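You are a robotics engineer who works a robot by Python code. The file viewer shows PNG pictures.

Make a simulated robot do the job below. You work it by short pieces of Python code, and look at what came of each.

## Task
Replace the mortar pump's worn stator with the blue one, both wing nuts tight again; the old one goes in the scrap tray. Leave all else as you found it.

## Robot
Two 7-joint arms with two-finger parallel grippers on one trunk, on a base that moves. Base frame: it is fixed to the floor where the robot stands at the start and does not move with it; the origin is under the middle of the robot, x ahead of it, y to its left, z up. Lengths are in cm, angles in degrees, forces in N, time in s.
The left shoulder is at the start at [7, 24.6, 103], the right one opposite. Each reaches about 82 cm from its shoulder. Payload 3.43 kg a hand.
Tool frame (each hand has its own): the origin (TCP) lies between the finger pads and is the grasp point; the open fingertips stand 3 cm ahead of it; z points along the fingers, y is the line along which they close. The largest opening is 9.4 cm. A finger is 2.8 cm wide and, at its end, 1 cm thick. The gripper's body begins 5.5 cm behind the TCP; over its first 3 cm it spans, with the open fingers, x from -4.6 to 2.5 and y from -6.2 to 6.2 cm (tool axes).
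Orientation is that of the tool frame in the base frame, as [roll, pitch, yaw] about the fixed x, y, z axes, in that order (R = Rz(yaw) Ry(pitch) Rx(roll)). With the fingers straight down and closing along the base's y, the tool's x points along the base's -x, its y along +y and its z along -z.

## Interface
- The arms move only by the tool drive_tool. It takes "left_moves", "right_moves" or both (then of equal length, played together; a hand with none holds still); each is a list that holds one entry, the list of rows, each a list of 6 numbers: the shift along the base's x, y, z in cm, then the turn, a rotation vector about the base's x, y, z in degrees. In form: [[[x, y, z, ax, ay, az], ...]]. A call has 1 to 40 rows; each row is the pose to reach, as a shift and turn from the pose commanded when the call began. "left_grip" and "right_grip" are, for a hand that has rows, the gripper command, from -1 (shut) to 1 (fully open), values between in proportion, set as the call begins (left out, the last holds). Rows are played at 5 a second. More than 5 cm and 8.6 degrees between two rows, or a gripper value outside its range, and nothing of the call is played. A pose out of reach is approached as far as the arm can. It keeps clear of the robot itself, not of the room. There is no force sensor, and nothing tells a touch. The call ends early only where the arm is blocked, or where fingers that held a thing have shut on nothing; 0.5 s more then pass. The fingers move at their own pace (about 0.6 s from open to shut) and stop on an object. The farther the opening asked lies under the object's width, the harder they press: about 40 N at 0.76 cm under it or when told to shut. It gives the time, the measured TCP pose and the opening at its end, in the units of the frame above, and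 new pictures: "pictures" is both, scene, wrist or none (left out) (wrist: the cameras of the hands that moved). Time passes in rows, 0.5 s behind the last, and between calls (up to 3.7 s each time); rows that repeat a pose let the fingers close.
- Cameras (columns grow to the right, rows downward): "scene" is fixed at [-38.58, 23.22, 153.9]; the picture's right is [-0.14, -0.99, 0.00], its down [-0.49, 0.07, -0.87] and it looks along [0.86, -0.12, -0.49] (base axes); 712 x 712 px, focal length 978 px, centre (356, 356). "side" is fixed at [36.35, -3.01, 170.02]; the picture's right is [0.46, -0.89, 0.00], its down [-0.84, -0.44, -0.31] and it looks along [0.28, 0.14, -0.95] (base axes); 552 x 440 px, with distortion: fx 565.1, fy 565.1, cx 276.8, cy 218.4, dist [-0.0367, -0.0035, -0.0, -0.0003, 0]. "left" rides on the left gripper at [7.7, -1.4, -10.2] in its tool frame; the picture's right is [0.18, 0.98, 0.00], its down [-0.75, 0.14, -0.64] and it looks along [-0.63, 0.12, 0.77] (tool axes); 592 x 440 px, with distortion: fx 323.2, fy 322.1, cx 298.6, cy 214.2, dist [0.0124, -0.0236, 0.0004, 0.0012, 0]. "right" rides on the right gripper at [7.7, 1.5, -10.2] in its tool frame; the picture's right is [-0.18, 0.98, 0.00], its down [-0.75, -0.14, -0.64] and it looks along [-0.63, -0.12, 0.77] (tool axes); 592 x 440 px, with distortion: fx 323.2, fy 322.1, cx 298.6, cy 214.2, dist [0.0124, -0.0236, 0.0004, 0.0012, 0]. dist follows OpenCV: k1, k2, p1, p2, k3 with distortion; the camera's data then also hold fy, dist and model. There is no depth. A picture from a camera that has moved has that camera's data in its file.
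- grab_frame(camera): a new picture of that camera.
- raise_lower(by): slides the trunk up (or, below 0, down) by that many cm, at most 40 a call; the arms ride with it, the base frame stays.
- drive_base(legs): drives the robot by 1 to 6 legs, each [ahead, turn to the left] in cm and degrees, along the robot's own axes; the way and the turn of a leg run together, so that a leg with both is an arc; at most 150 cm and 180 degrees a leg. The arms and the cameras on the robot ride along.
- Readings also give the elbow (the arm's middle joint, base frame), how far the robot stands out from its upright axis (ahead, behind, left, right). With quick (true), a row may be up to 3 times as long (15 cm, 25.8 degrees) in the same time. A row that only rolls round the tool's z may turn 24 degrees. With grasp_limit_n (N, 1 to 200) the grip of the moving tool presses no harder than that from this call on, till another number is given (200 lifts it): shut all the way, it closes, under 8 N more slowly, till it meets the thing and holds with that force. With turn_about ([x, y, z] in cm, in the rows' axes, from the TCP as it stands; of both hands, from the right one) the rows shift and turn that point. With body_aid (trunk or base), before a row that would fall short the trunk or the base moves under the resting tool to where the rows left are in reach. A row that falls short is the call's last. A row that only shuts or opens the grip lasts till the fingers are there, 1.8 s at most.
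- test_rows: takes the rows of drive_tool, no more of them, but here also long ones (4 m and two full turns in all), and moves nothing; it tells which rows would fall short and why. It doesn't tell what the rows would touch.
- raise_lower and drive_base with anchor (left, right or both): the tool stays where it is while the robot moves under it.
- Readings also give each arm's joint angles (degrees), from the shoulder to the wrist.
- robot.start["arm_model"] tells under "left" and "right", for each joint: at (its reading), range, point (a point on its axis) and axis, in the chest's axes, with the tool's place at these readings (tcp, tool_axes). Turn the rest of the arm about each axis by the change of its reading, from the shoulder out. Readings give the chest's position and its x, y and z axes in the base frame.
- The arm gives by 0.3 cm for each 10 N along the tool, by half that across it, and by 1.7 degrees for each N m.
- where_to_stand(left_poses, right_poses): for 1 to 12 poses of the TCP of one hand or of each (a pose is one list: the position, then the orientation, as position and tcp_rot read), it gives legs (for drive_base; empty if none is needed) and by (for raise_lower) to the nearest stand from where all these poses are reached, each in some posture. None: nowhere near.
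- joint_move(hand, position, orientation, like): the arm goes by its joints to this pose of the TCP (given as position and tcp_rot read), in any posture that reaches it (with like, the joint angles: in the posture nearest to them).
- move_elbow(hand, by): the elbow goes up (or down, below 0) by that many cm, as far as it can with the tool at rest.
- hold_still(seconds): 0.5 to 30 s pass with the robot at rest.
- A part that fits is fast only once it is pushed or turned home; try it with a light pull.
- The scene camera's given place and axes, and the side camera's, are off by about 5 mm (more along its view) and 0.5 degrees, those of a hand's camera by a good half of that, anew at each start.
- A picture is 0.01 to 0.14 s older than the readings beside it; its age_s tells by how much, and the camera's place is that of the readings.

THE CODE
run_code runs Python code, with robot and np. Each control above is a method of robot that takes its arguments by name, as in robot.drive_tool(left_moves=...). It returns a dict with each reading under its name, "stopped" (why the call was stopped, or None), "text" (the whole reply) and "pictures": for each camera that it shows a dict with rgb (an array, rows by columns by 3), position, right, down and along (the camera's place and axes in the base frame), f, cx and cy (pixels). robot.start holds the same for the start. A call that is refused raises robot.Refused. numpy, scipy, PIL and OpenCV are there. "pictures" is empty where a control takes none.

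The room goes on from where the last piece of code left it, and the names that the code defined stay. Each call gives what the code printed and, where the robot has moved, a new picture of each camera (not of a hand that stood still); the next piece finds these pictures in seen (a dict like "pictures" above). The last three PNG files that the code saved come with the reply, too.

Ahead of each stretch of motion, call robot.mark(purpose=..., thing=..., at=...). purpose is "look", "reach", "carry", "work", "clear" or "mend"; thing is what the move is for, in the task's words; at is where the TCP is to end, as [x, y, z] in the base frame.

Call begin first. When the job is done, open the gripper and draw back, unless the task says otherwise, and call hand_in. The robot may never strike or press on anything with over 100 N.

Request:
begin()

```text
The code runs in /workdir/runs/start0.
t: 0.0
left_position: [31.74, 16.62, 107.34]
left_tcp_rot: [-180.0, 0.0, 180.0]
left_finger_gap: 9.39
left_joint angles: [146.2, 54.0, 76.5, 123.4, 91.7, 123.9, -153.8]
left_elbow: [18.5, 46.38, 118.63]
right_position: [38.39, -18.29, 106.15]
right_tcp_rot: [180.0, 0.1, -180.0]
right_finger_gap: 9.42
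right_joint angles: [168.5, 39.2, 40.7, 114.7, -5.1, -102.3, 78.3]
right_elbow: [13.95, -41.68, 125.74]
trunk travel left (down, up): [-61.0, 23.0]
robot x, y, heading: [-0.16, -0.15, -0.2]
stands out: [43.6, 27.2, 53.2, 49.2]
chest position: [-0.0, 0.02, 103.05]
chest axes: [[1.0, 0.0, -0.0001], [0.0, 1.0, 0.0], [0.0001, 0.0, 1.0]]
at 0 s; pictures: scene, right, left, side
```

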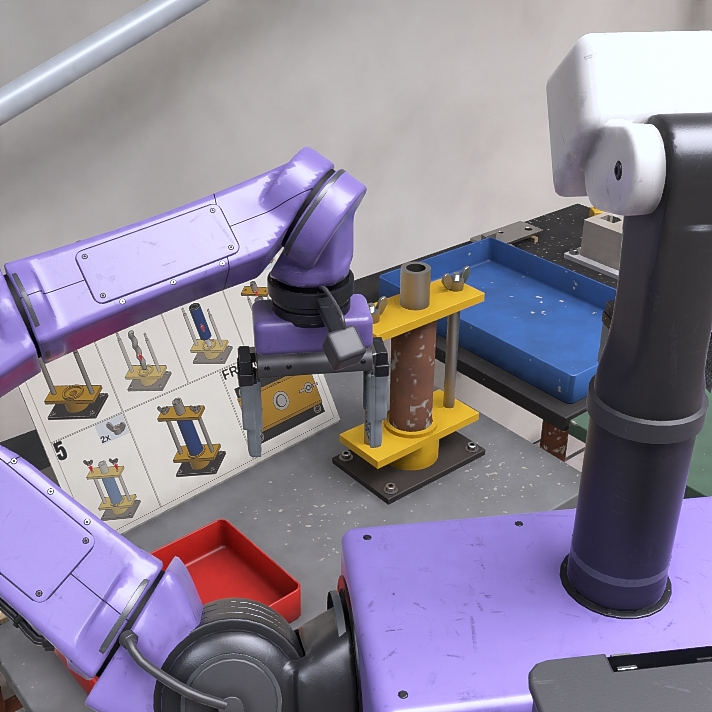

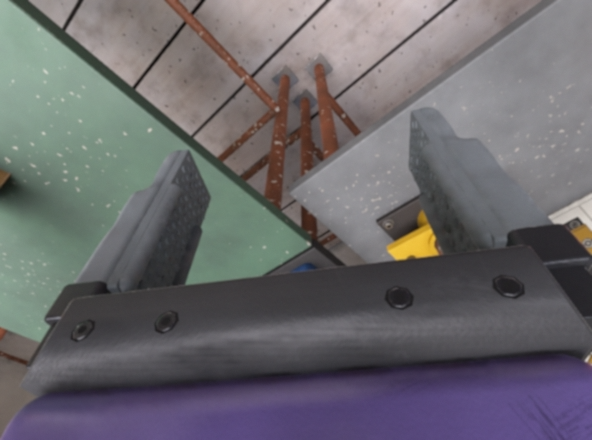

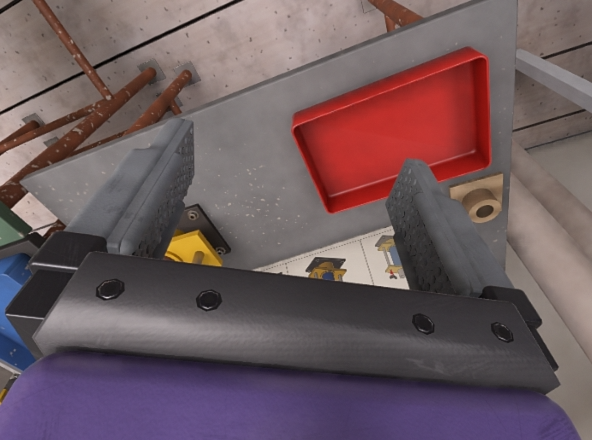

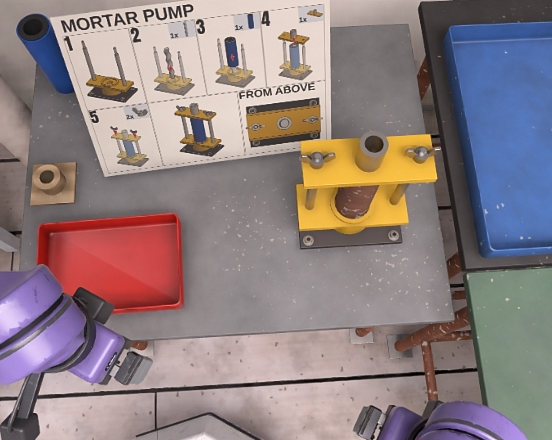

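```python
from PIL import Image
import cv2
print(robot.start.keys())
print(robot.start['text'])
print(robot.start['arm_model'])
P=robot.start['pictures']
for k,v in P.items():
    print(k,{a:b for a,b in v.items() if a!='rgb'})
def crop(p,box,s,name):
    im=Image.fromarray(p['rgb'] if isinstance(p,dict) else p).crop(box)
    im=im.resize((int(im.width*s),int(im.height*s)),Image.LANCZOS); im.save(name)
crop(P['side'],(0,0,340,220),4,'a.png')
crop(P['side'],(270,100,460,270),6,'b.png')
crop(P['scene'],(0,240,520,540),2.6,'c.png')
```

```text
dict_keys(['stopped', 'text', 't', 'left_position', 'left_tcp_rot', 'left_finger_gap', 'left_joint angles', 'left_elbow', 'right_position', 'right_tcp_rot', 'right_finger_gap', 'right_joint angles', 'right_elbow', 'trunk travel left (down, up)', 'robot x, y, heading', 'stands out', 'chest position', 'chest axes', 'pictures', 'arm_model'])
t: 0.0
left_position: [31.74, 16.62, 107.34]
left_tcp_rot: [-180.0, 0.0, 180.0]
left_finger_gap: 9.39
left_joint angles: [146.2, 54.0, 76.5, 123.4, 91.7, 123.9, -153.8]
left_elbow: [18.5, 46.38, 118.63]
right_position: [38.39, -18.29, 106.15]
right_tcp_rot: [180.0, 0.1, -180.0]
right_finger_gap: 9.42
right_joint angles: [168.5, 39.2, 40.7, 114.7, -5.1, -102.3, 78.3]
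right_elbow: [13.95, -41.68, 125.74]
trunk travel left (down, up): [-61.0, 23.0]
robot x, y, heading: [-0.16, -0.15, -0.2]
stands out: [43.6, 27.2, 53.2, 49.2]
chest position: [-0.0, 0.02, 103.05]
chest axes: [[1.0, 0.0, -0.0001], [0.0, 1.0, 0.0], [0.0001, 0.0, 1.0]]
{'left': {'at': [146.19, 54.02, 76.51, 123.39, 91.7, 123.93, -153.83], 'range': [[-66.0, 170.0], [-23.0, 147.0], [-147.0, 147.0], [2.0, 144.0], [-164.0, 164.0], [-164.0, 164.0], [-172.0, 172.0]], 'point': [[6.99, 17.71, 0.01], [6.99, 24.63, 0.01], [9.83, 31.66, 4.25], [18.33, 46.36, 15.7], [23.89, 37.56, 19.57], [31.79, 16.58, 23.41], [31.79, 16.58, 17.91]], 'axis': [[0.0, -1.0, 0.0], [-0.8309, 0.0, 0.5564], [-0.3269, -0.8092, -0.4882], [0.703, 0.1371, -0.6979], [-0.3475, 0.9224, -0.1688], [0.3815, 0.7775, 0.5001], [-0.0003, 0.0003, 1.0]], 'slides': [False, False, False, False, False, False, False], 'tcp': [31.8, 16.58, 4.41], 'tool_axes': [[-1.0, -0.0004, -0.0003], [-0.0004, 1.0, -0.0003], [0.0003, -0.0003, -1.0]]}, 'right': {'at': [168.5, 39.15, 40.73, 114.73, -5.11, -102.33, 78.35], 'range': [[-66.0, 170.0], [-23.0, 147.0], [-147.0, 147.0], [2.0, 144.0], [-164.0, 164.0], [-164.0, 164.0], [-172.0, 172.0]], 'point': [[6.99, -17.71, 0.01], [6.99, -24.63, 0.01], [8.33, -30.11, 6.61], [13.91, -41.41, 22.76], [22.67, -34.74, 24.17], [38.24, -18.28, 22.16], [38.25, -18.27, 16.66]], 'axis': [[0.0, -1.0, 0.0], [0.9799, 0.0, -0.1993], [0.1545, -0.6314, 0.7599], [-0.5441, 0.5877, 0.5989], [0.6844, 0.7237, -0.0884], [0.849, -0.1728, -0.4994], [0.0012, 0.0012, -1.0]], 'slides': [False, False, False, False, False, False, False], 'tcp': [38.26, -18.25, 3.16], 'tool_axes': [[-1.0, -0.0018, -0.0012], [-0.0018, 1.0, 0.0012], [0.0012, 0.0012, -1.0]]}}
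scene {'position': array([-38.58,  23.22, 153.9 ]), 'right': array([-0.1379, -0.9904,  0.    ]), 'down': array([-0.4855,  0.0676, -0.8716]), 'along': array([ 0.8633, -0.1202, -0.4902]), 'f': 978.1, 'cx': 356.0, 'cy': 356.0, 'age_s': 0.087}
right {'position': array([ 30.38, -16.75, 116.24]), 'right': array([1.805e-01, 9.836e-01, 9.000e-04]), 'down': array([ 0.754 , -0.1389,  0.642 ]), 'along': array([ 0.6316, -0.1152, -0.7667]), 'f': 323.2, 'cx': 298.6, 'cy': 214.2, 'fy': 322.1, 'dist': array([ 0.0124, -0.0236,  0.0004,  0.0012,  0.    ]), 'model': 'radial', 'age_s': 0.039}
left {'position': array([ 24.09,  15.09, 117.53]), 'right': array([-1.844e-01,  9.828e-01, -6.000e-04]), 'down': array([0.7529, 0.1416, 0.6428]), 'along': array([ 0.6318,  0.118 , -0.7661]), 'f': 323.2, 'cx': 298.6, 'cy': 214.2, 'fy': 322.1, 'dist': array([ 0.0124, -0.0236,  0.0004,  0.0012,  0.    ]), 'model': 'radial', 'age_s': 0.028}
side {'position': array([ 36.35,  -3.01, 170.02]), 'right': array([ 0.4634, -0.8861,  0.    ]), 'down': array([-0.8422, -0.4404, -0.3109]), 'along': array([ 0.2755,  0.1441, -0.9504]), 'f': 565.1, 'cx': 276.8, 'cy': 218.4, 'fy': 565.1, 'dist': array([-0.0367, -0.0035, -0.    , -0.0003,  0.    ]), 'model': 'radial', 'age_s': 0.059}
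at 0 s; pictures: a.png, b.png, c.png
```

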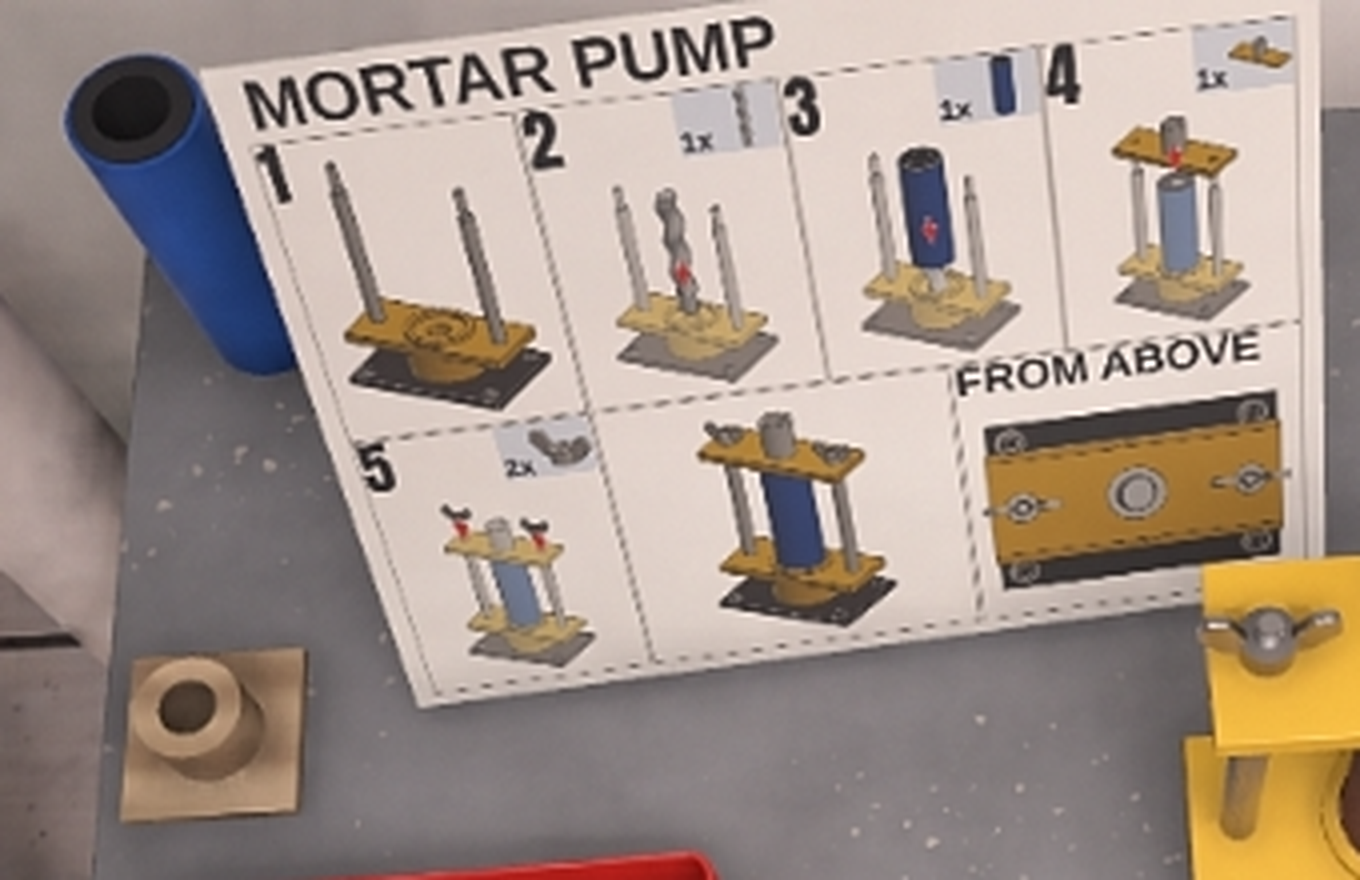

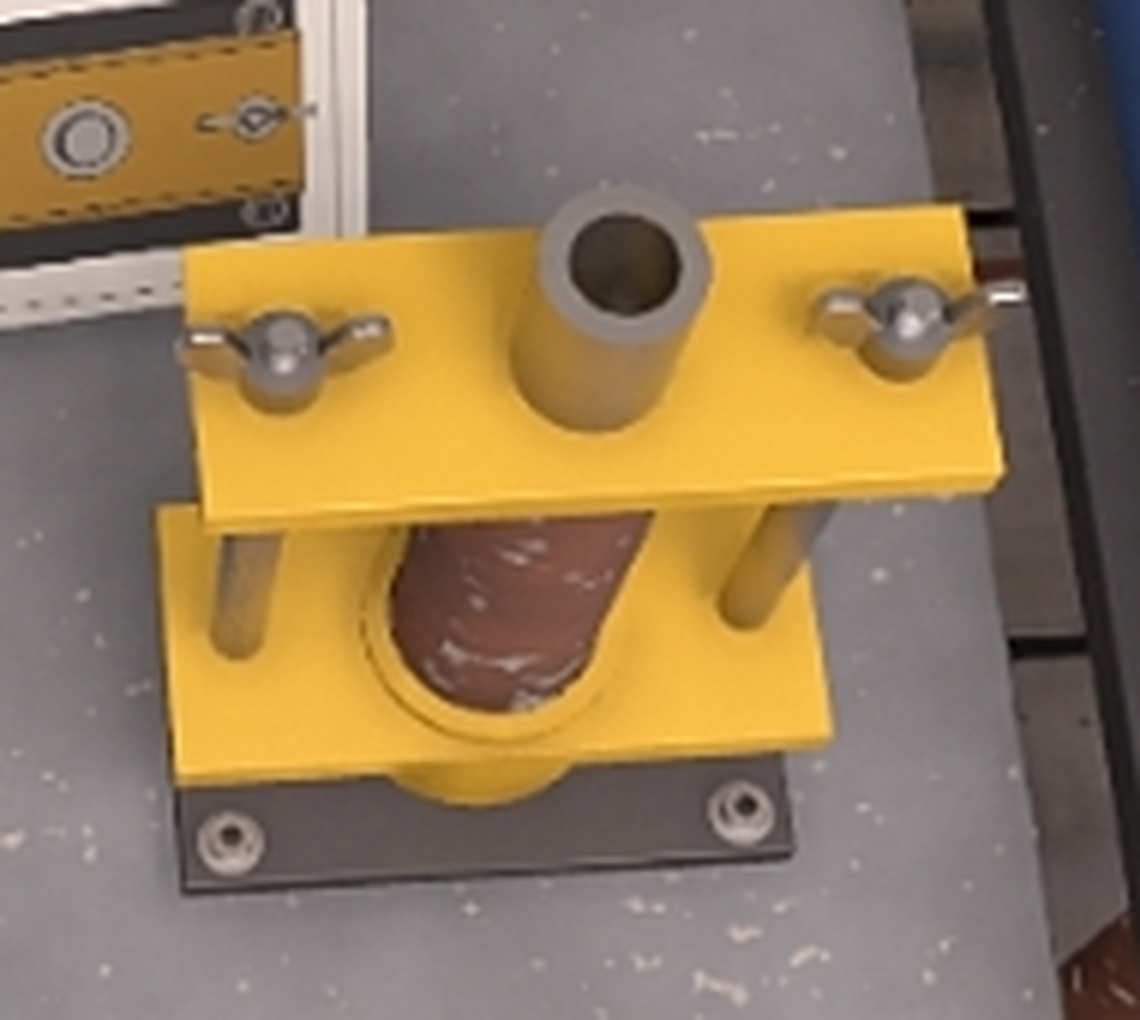

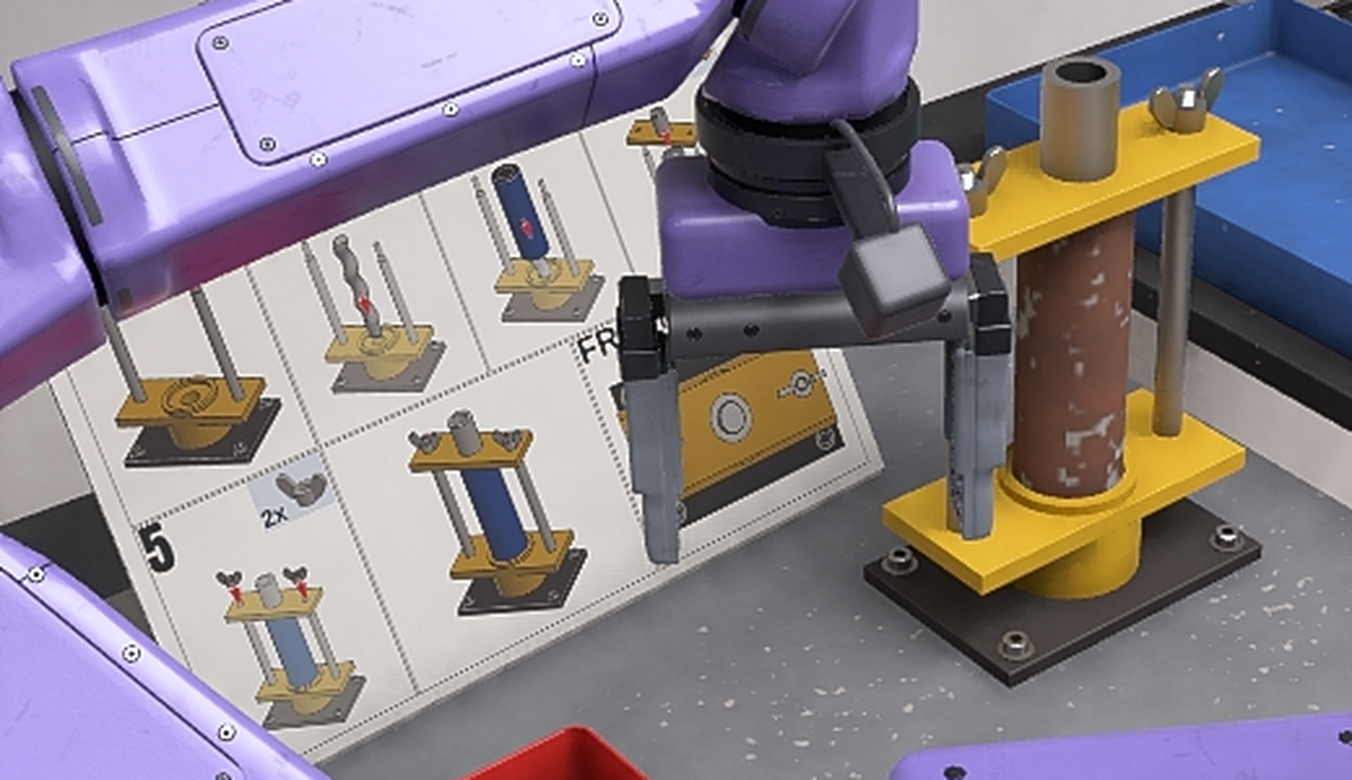

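```python
from scipy.spatial.transform import Rotation as Rot
def ray(p,u,v):
    f=p['f']; fy=p.get('fy',f)
    K=np.array([[f,0,p['cx']],[0,fy,p['cy']],[0,0,1]])
    d=np.array(p.get('dist',np.zeros(5)),float)
    x,y=cv2.undistortPoints(np.array([[[u,v]]],float),K,d)[0,0]
    r=x*np.array(p['right'])+y*np.array(p['down'])+np.array(p['along'])
    return np.array(p['position'],float), r/np.linalg.norm(r)
def proj(p,X):
    X=np.atleast_2d(np.array(X,float))-p['position']
    c=np.stack([X@p['right'],X@p['down'],X@p['along']],1)
    f=p['f']; fy=p.get('fy',f)
    K=np.array([[f,0,p['cx']],[0,fy,p['cy']],[0,0,1]])
    d=np.array(p.get('dist',np.zeros(5)),float)
    return cv2.projectPoints(c,np.zeros(3),np.zeros(3),K,d)[0][:,0].squeeze()
def tri(*obs):
    A=np.zeros((3,3));b=np.zeros(3);R=[]
    for p,u,v in obs:
        o,d=ray(p,u,v);M=np.eye(3)-np.outer(d,d);A+=M;b+=M@o;R.append((o,M))
    X=np.linalg.solve(A,b)
    return X.round(2),[round(float(np.linalg.norm(M@(X-o))),2) for o,M in R]
def onz(p,u,v,z):
    o,d=ray(p,u,v);return (o+d*(z-o[2])/d[2]).round(2)
S=P['scene'];D=P['side'];L=P['left'];Rr=P['right']
crop(S,(320,240,500,380),7,'a.png')
crop(S,(320,380,500,520),7,'b.png')
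crop(L,(150,0,560,300),3,'c.png')
```

```text
at 0 s; pictures: a.png, b.png, c.png
```

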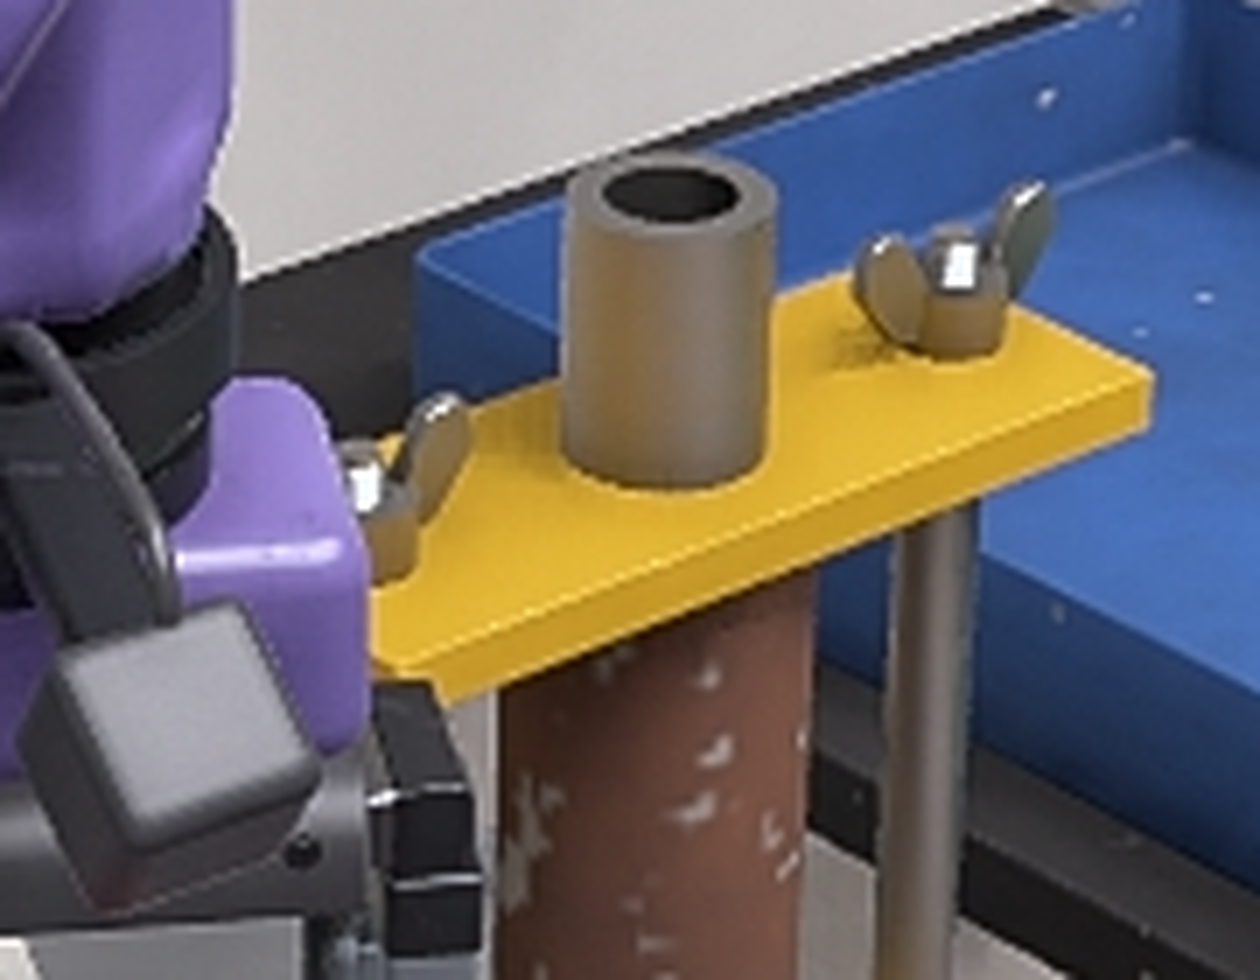

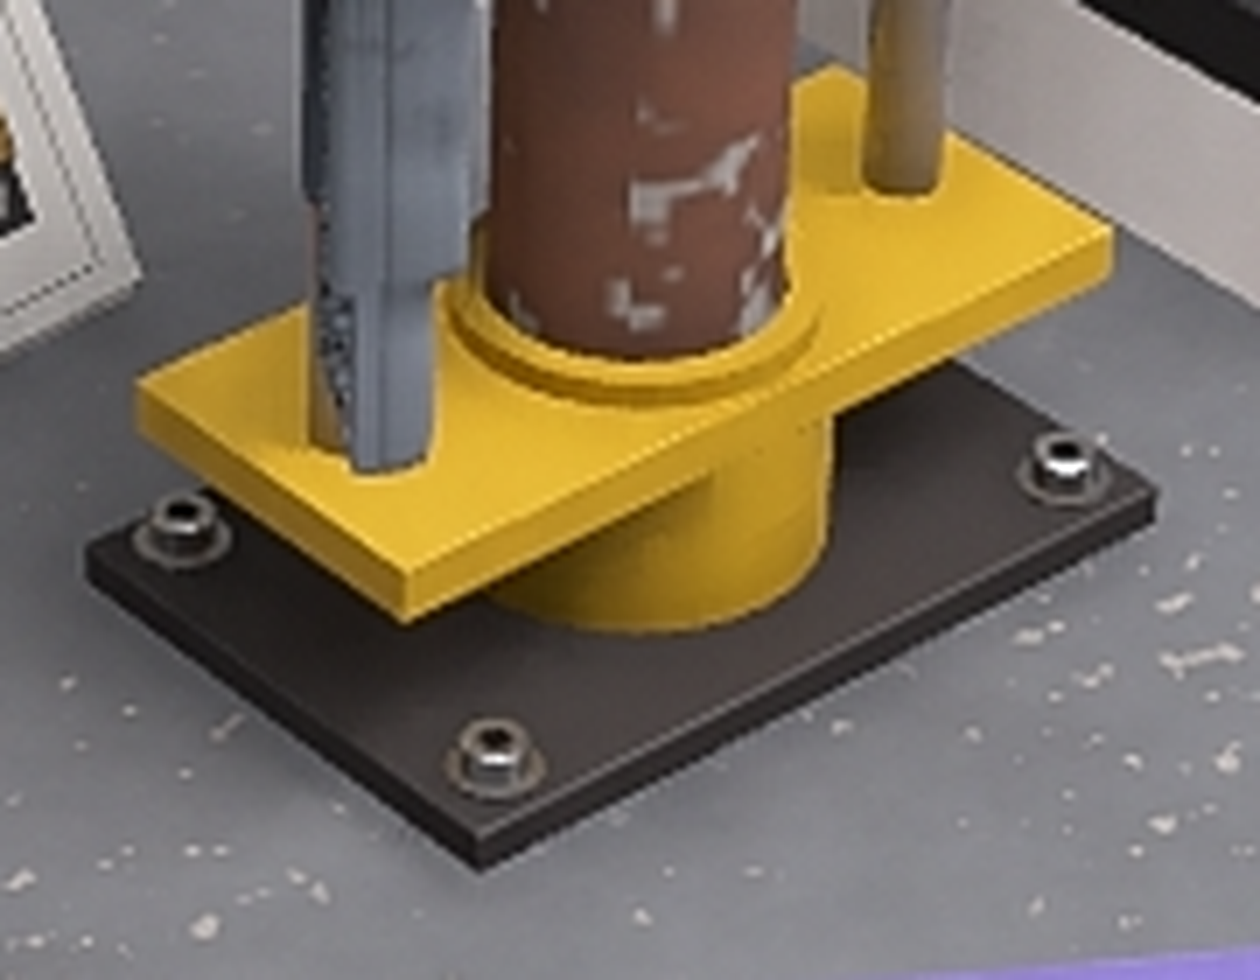

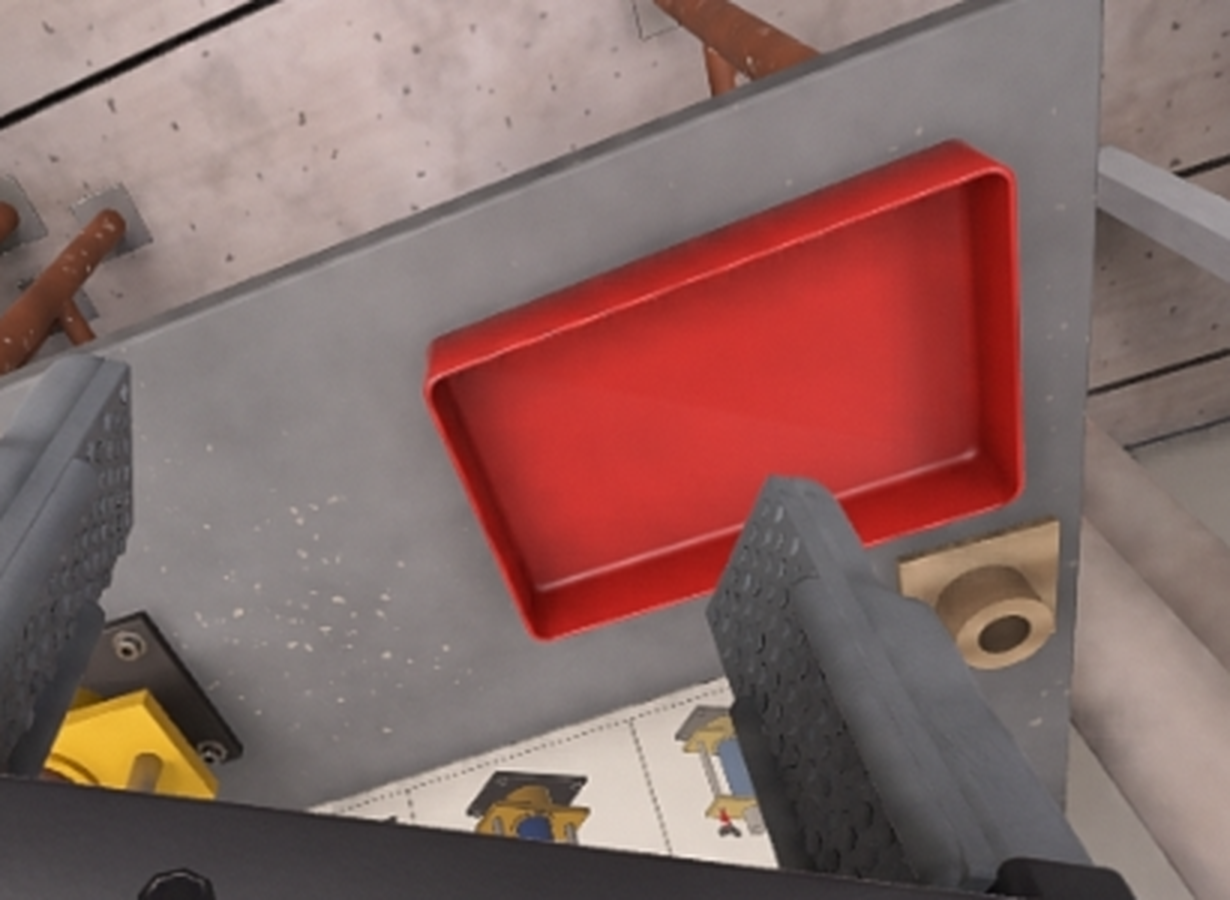

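```python
sa=lambda x,y:(S,320+x/7,240+y/7)
sb=lambda x,y:(S,320+x/7,380+y/7)
db=lambda x,y:(D,270+x/6,100+y/6)
da=lambda x,y:(D,x/4,y/4)
lc=lambda x,y:(L,150+x/3,y/3)
print('outlet top',tri(sa(671,192),db(625,263)))
print('rod R top',tri(sa(955,235),db(912,298)))
print('rod L top',tri(sa(358,450),db(283,332)))
print('wing R outer',tri(sa(1032,185),db(1005,290)))
print('wing R inner',tri(sa(882,240),db(842,303)))
print('wing L inner',tri(sa(443,398),db(368,325)))
print('top fl near right',tri(sa(1152,372),db(1003,470)))
print('low fl near right',tri(sb(1112,230),db(832,735)))
print('low fl near left',tri(sb(408,572),db(176,774),lc(147,690)))
print('low fl far left',tri(sb(136,382),db(156,508)))
print('base near left',tri(sb(480,840),db(182,886),lc(143,614)))
print('base near right',tri(sb(1158,492),db(792,850)))
print('bolt near left',tri(sb(495,738),db(231,835),lc(129,647)))
print('bolt near right',tri(sb(1065,450),db(745,803)))
print('holder top',tri(da(186,707),lc(1003,633)))
print('holder corner nl',tri(da(121,822),lc(1058,521)))
print('holder corner nr',tri(da(302,812),lc(899,560)))
print('tray far right',tri((D,179,213),lc(540,640),(S,222,519)))
print('tray near right',tri((D,184,306),lc(426,385),(S,301,587)))
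print('tray far left',tri((D,38,223),lc(1022,498)))
print('card br',tri((S,339.5,420),(D,330.5,139)))
```

```text
outlet top (array([ 70.19,   0.58, 104.13]), [0.02, 0.02])
rod R top (array([ 73.79,  -5.41, 101.31]), [0.1, 0.1])
rod L top (array([ 66.59,   6.74, 101.24]), [0.01, 0.01])
wing R outer (array([ 74.68,  -7.1 , 101.81]), [0.05, 0.05])
wing R inner (array([ 72.77,  -3.93, 101.74]), [0.04, 0.04])
wing L inner (array([ 67.4 ,   5.1 , 101.73]), [0.0, 0.0])
top fl near right (array([72.05, -8.91, 99.1 ]), [0.03, 0.03])
low fl near right (array([71.65, -9.21, 81.  ]), [0.01, 0.01])
low fl near left (array([62.11,  6.2 , 80.31]), [0.6, 0.38, 0.93])
low fl far left (array([69.  , 10.43, 80.98]), [0.04, 0.04])
base near left (array([60.59,  5.01, 75.54]), [0.37, 0.37, 0.71])
base near right (array([69.92, -9.98, 75.87]), [0.06, 0.06])
bolt near left (array([62.39,  4.41, 76.44]), [0.41, 0.33, 0.71])
bolt near right (array([70.24, -8.13, 76.83]), [0.04, 0.04])
holder top (array([51.28, 50.99, 76.95]), [0.2, 0.2])
holder corner nl (array([45.71, 52.22, 73.93]), [0.14, 0.14])
holder corner nr (array([49.99, 45.49, 73.35]), [0.06, 0.06])
tray far right (array([55.87, 26.19, 78.47]), [0.13, 0.54, 0.46])
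tray near right (array([42.5 , 17.61, 78.82]), [0.4, 0.4, 0.53])
tray far left (array([43.44, 47.45, 76.7 ]), [0.2, 0.2])
card br (array([82.12,  9.32, 74.89]), [0.46, 0.46])
at 0 s; pictures: none, as the robot has not moved
```

```python
zt=74.8
ang=np.radians(30.8)
vv=np.array([np.cos(ang),np.sin(ang),0]);ww=np.array([-np.sin(ang),np.cos(ang),0])  # ahead (into bench), left
def B(X): X=np.array(X);return np.array([X@vv,X@ww,X[2]]).round(1)
for n,(u,v) in dict(bench_nr=(454,320),bench_n2=(130,339),bench_fr=(408,25),bench_l=(22,260),bench_l2=(37,65),blue_base=(65,93.5),card_bl=(105,177),card_br=(330.5,139),green=(466,273),green2=(481,402),black=(463,268)).items():
    X=onz(D,u,v,zt);print(n,X,B(X))
for z in (90,91,92,93,94):
    X=onz(D,*da(135,108)[1:],z);print('blue top',X,B(X), np.linalg.norm(onz(D,*da(65,118)[1:],z)-onz(D,*da(203,98)[1:],z)), proj(D,[X[0],X[1],zt])*4)
for z in (90,95,98,100,103):
    X=onz(D,*da(201,70)[1:],z);print('card tl',X,B(X))
for X in ([70.1,.5,99],[51.3,51,77],[55.9,26.2,78],[42.5,17.6,78],[43.4,47.5,77]): print(X,B(X))
for z in (0,20,30): print('base front',onz(D,215,413,z))
crop(D,(0,0,130,130),8,'a.png')
crop(D,(0,0,552,440),2.4,'b.png')
```

```text
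bench_nr [ 61.83 -23.33  74.8 ] [ 41.2 -51.7  74.8]
bench_n2 [33.93 23.28 74.8 ] [41.1  2.6 74.8]
bench_fr [112.45   7.    74.8 ] [100.2 -51.6  74.8]
bench_l [36.59 47.27 74.8 ] [55.6 21.9 74.8]
bench_l2 [70.23 67.9  74.8 ] [95.1 22.4 74.8]
blue_base [67.48 59.28 74.8 ] [88.3 16.4 74.8]
card_bl [56.48 42.86 74.8 ] [70.5  7.9 74.8]
card_br [82.36  9.78 74.8 ] [ 75.8 -33.8  74.8]
green [ 70.3  -22.12  74.8 ] [ 49.1 -55.   74.8]
green2 [ 51.58 -32.29  74.8 ] [ 27.8 -54.1  74.8]
black [ 70.89 -21.32  74.8 ] [ 50.  -54.6  74.8]
blue top [70.72 61.5  90.  ] [92.2 16.6 90. ] 5.88000850339521 [260.4024213  303.77103749]
blue top [70.29 60.7  91.  ] [91.5 16.1 91. ] 5.802016890702753 [268.88880664 317.12531033]
blue top [69.86 59.89 92.  ] [90.7 15.7 92. ] 5.738022307380827 [277.58852016 330.62748005]
blue top [69.43 59.09 93.  ] [89.9 15.2 93. ] 5.658003181335268 [286.16328728 344.11401559]
blue top [69.   58.28 94.  ] [89.1 14.7 94. ] 5.5860003580379365 [294.95296422 357.74992732]
card tl [73.6 60.1 90. ] [94.  13.9 90. ]
card tl [71.27 56.16 95.  ] [90.  11.7 95. ]
card tl [69.88 53.79 98.  ] [87.6 10.4 98. ]
card tl [ 68.95  52.21 100.  ] [ 86.    9.5 100. ]
card tl [ 67.55  49.85 103.  ] [ 83.5   8.2 103. ]
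[70.1, 0.5, 99] [ 60.5 -35.5  99. ]
[51.3, 51, 77] [70.2 17.5 77. ]
[55.9, 26.2, 78] [61.4 -6.1 78. ]
[42.5, 17.6, 78] [45.5 -6.6 78. ]
[43.4, 47.5, 77] [61.6 18.6 77. ]
base front [25.61 11.3   0.  ]
base front [26.87  9.62 20.  ]
base front [27.5   8.77 30.  ]
at 0 s; pictures: a.png, b.png
```

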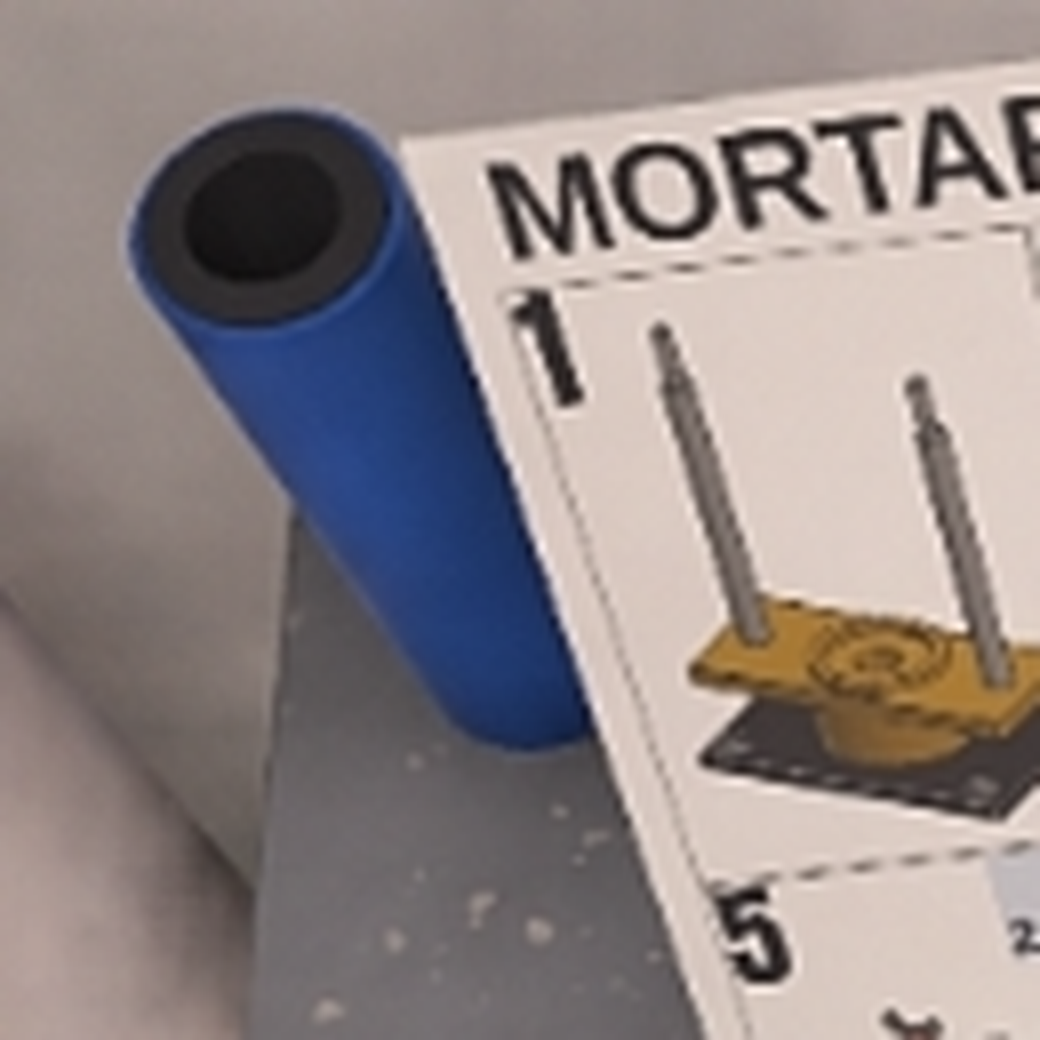

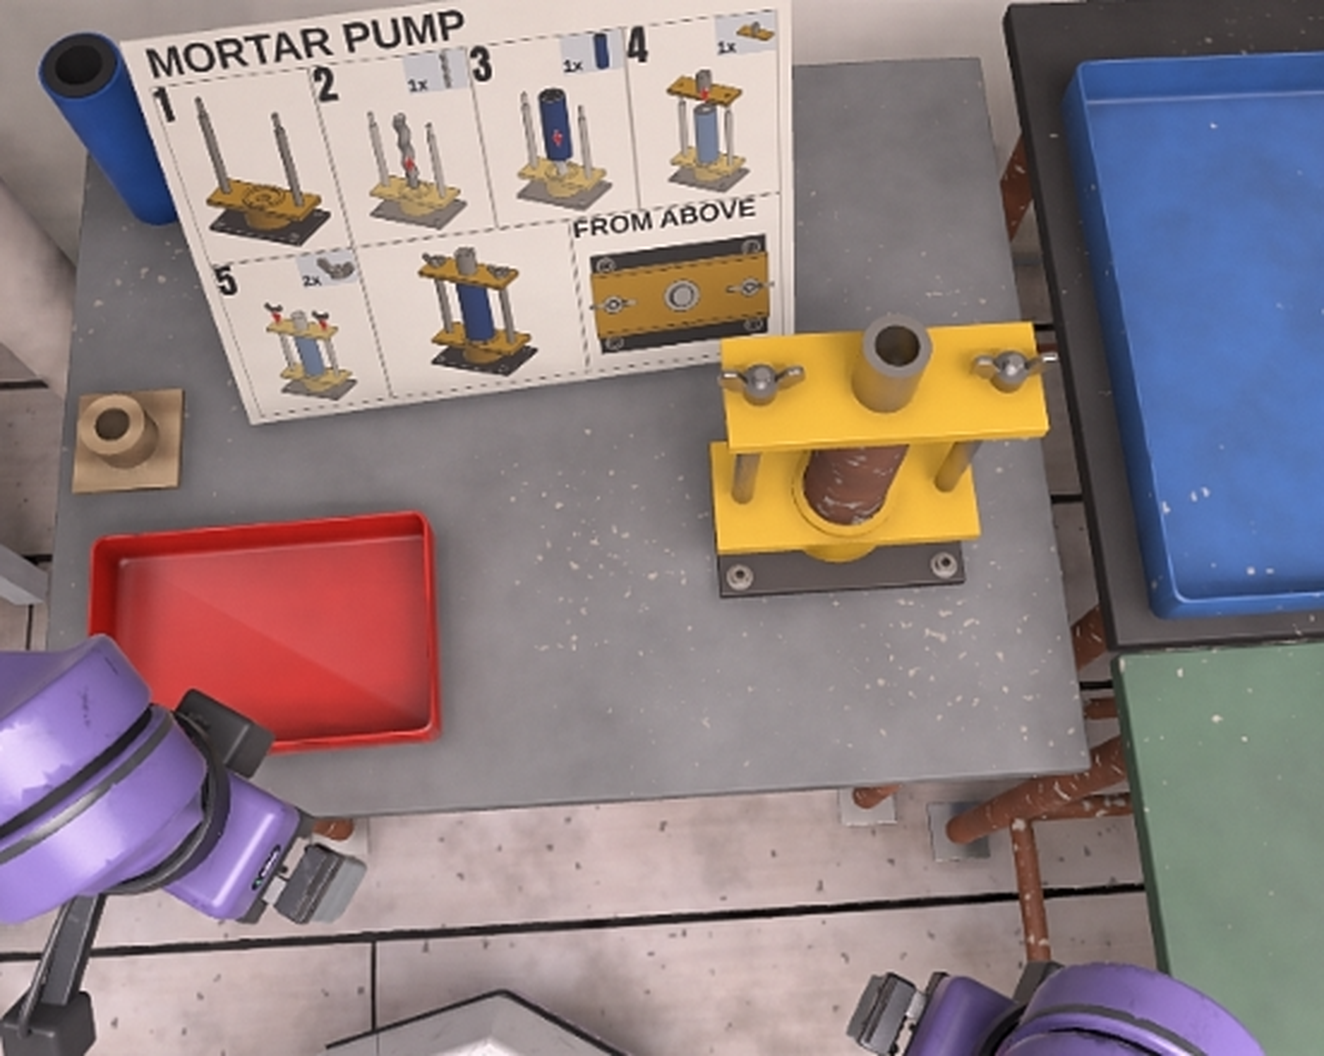

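```python
crop(L,(0,0,592,440),2.2,'a.png')
crop(Rr,(0,0,592,440),2.2,'b.png')
crop(S,(0,0,712,712),1.6,'c.png')
for n,(u,v) in dict(legR=(362,333),legL=(138,345),legG=(400,346)).items():
    X=onz(D,u,v,0);print(n,X,B(X))
AM=robot.start['arm_model']
def fk(h,q,chest=np.array([0,0,103.05])):
    m=AM[h];R=np.eye(3);t=np.zeros(3);pts=[]
    for i in range(7):
        a=np.array(m['axis'][i]);a=a/np.linalg.norm(a);p=np.array(m['point'][i])
        pts.append(R@p+t+chest)
        Ri=Rot.from_rotvec(a*np.radians(q[i]-m['at'][i])).as_matrix()
        t=R@(p-Ri@p)+t;R=R@Ri
    return R@np.array(m['tcp'])+t+chest, R@np.array(m['tool_axes']).T, np.array(pts)
for h in AM:
    p=np.array(AM[h]['point']);print(h,np.linalg.norm(p[3]-p[1]),np.linalg.norm(p[5]-p[3]))
    q=list(AM[h]['at']);
    for e in (2,10,20,30,45,60):
        q[3]=e;pp=fk(h,q)[2];print(e,np.linalg.norm(pp[5]-pp[1]).round(1),end='; ')
print()
print(robot.where_to_stand(left_poses=[[66.6,6.7,102.5,180,0,210],[70.2,.6,116,180,0,210],[70,60,90,180,0,180],[70,60,112,180,0,180],[43,33,80,180,0,180]],right_poses=[[73.8,-5.4,102.5,180,0,30],[70.2,.6,112,180,0,210],[60,-10,78,180,0,210]])['text'])
```

```text
legR [ 65.59 -16.32   0.  ] [ 48.  -47.6   0. ]
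legL [31.65 40.9   0.  ] [48.1 18.9  0. ]
legG [ 67.33 -27.94   0.  ] [ 43.5 -58.5   0. ]
left 29.10265623615824 33.57773220454294
2 62.5; 10 62.7; 20 62.5; 30 61.8; 45 59.9; 60 57.0; right 29.103561637710254 33.57537490483166
2 62.5; 10 62.7; 20 62.5; 30 61.8; 45 59.9; 60 57.0; 
legs: [[30.0, 0.0]]
by: 20.0
at 0 s; pictures: scene, side, a.png, b.png, c.png
```

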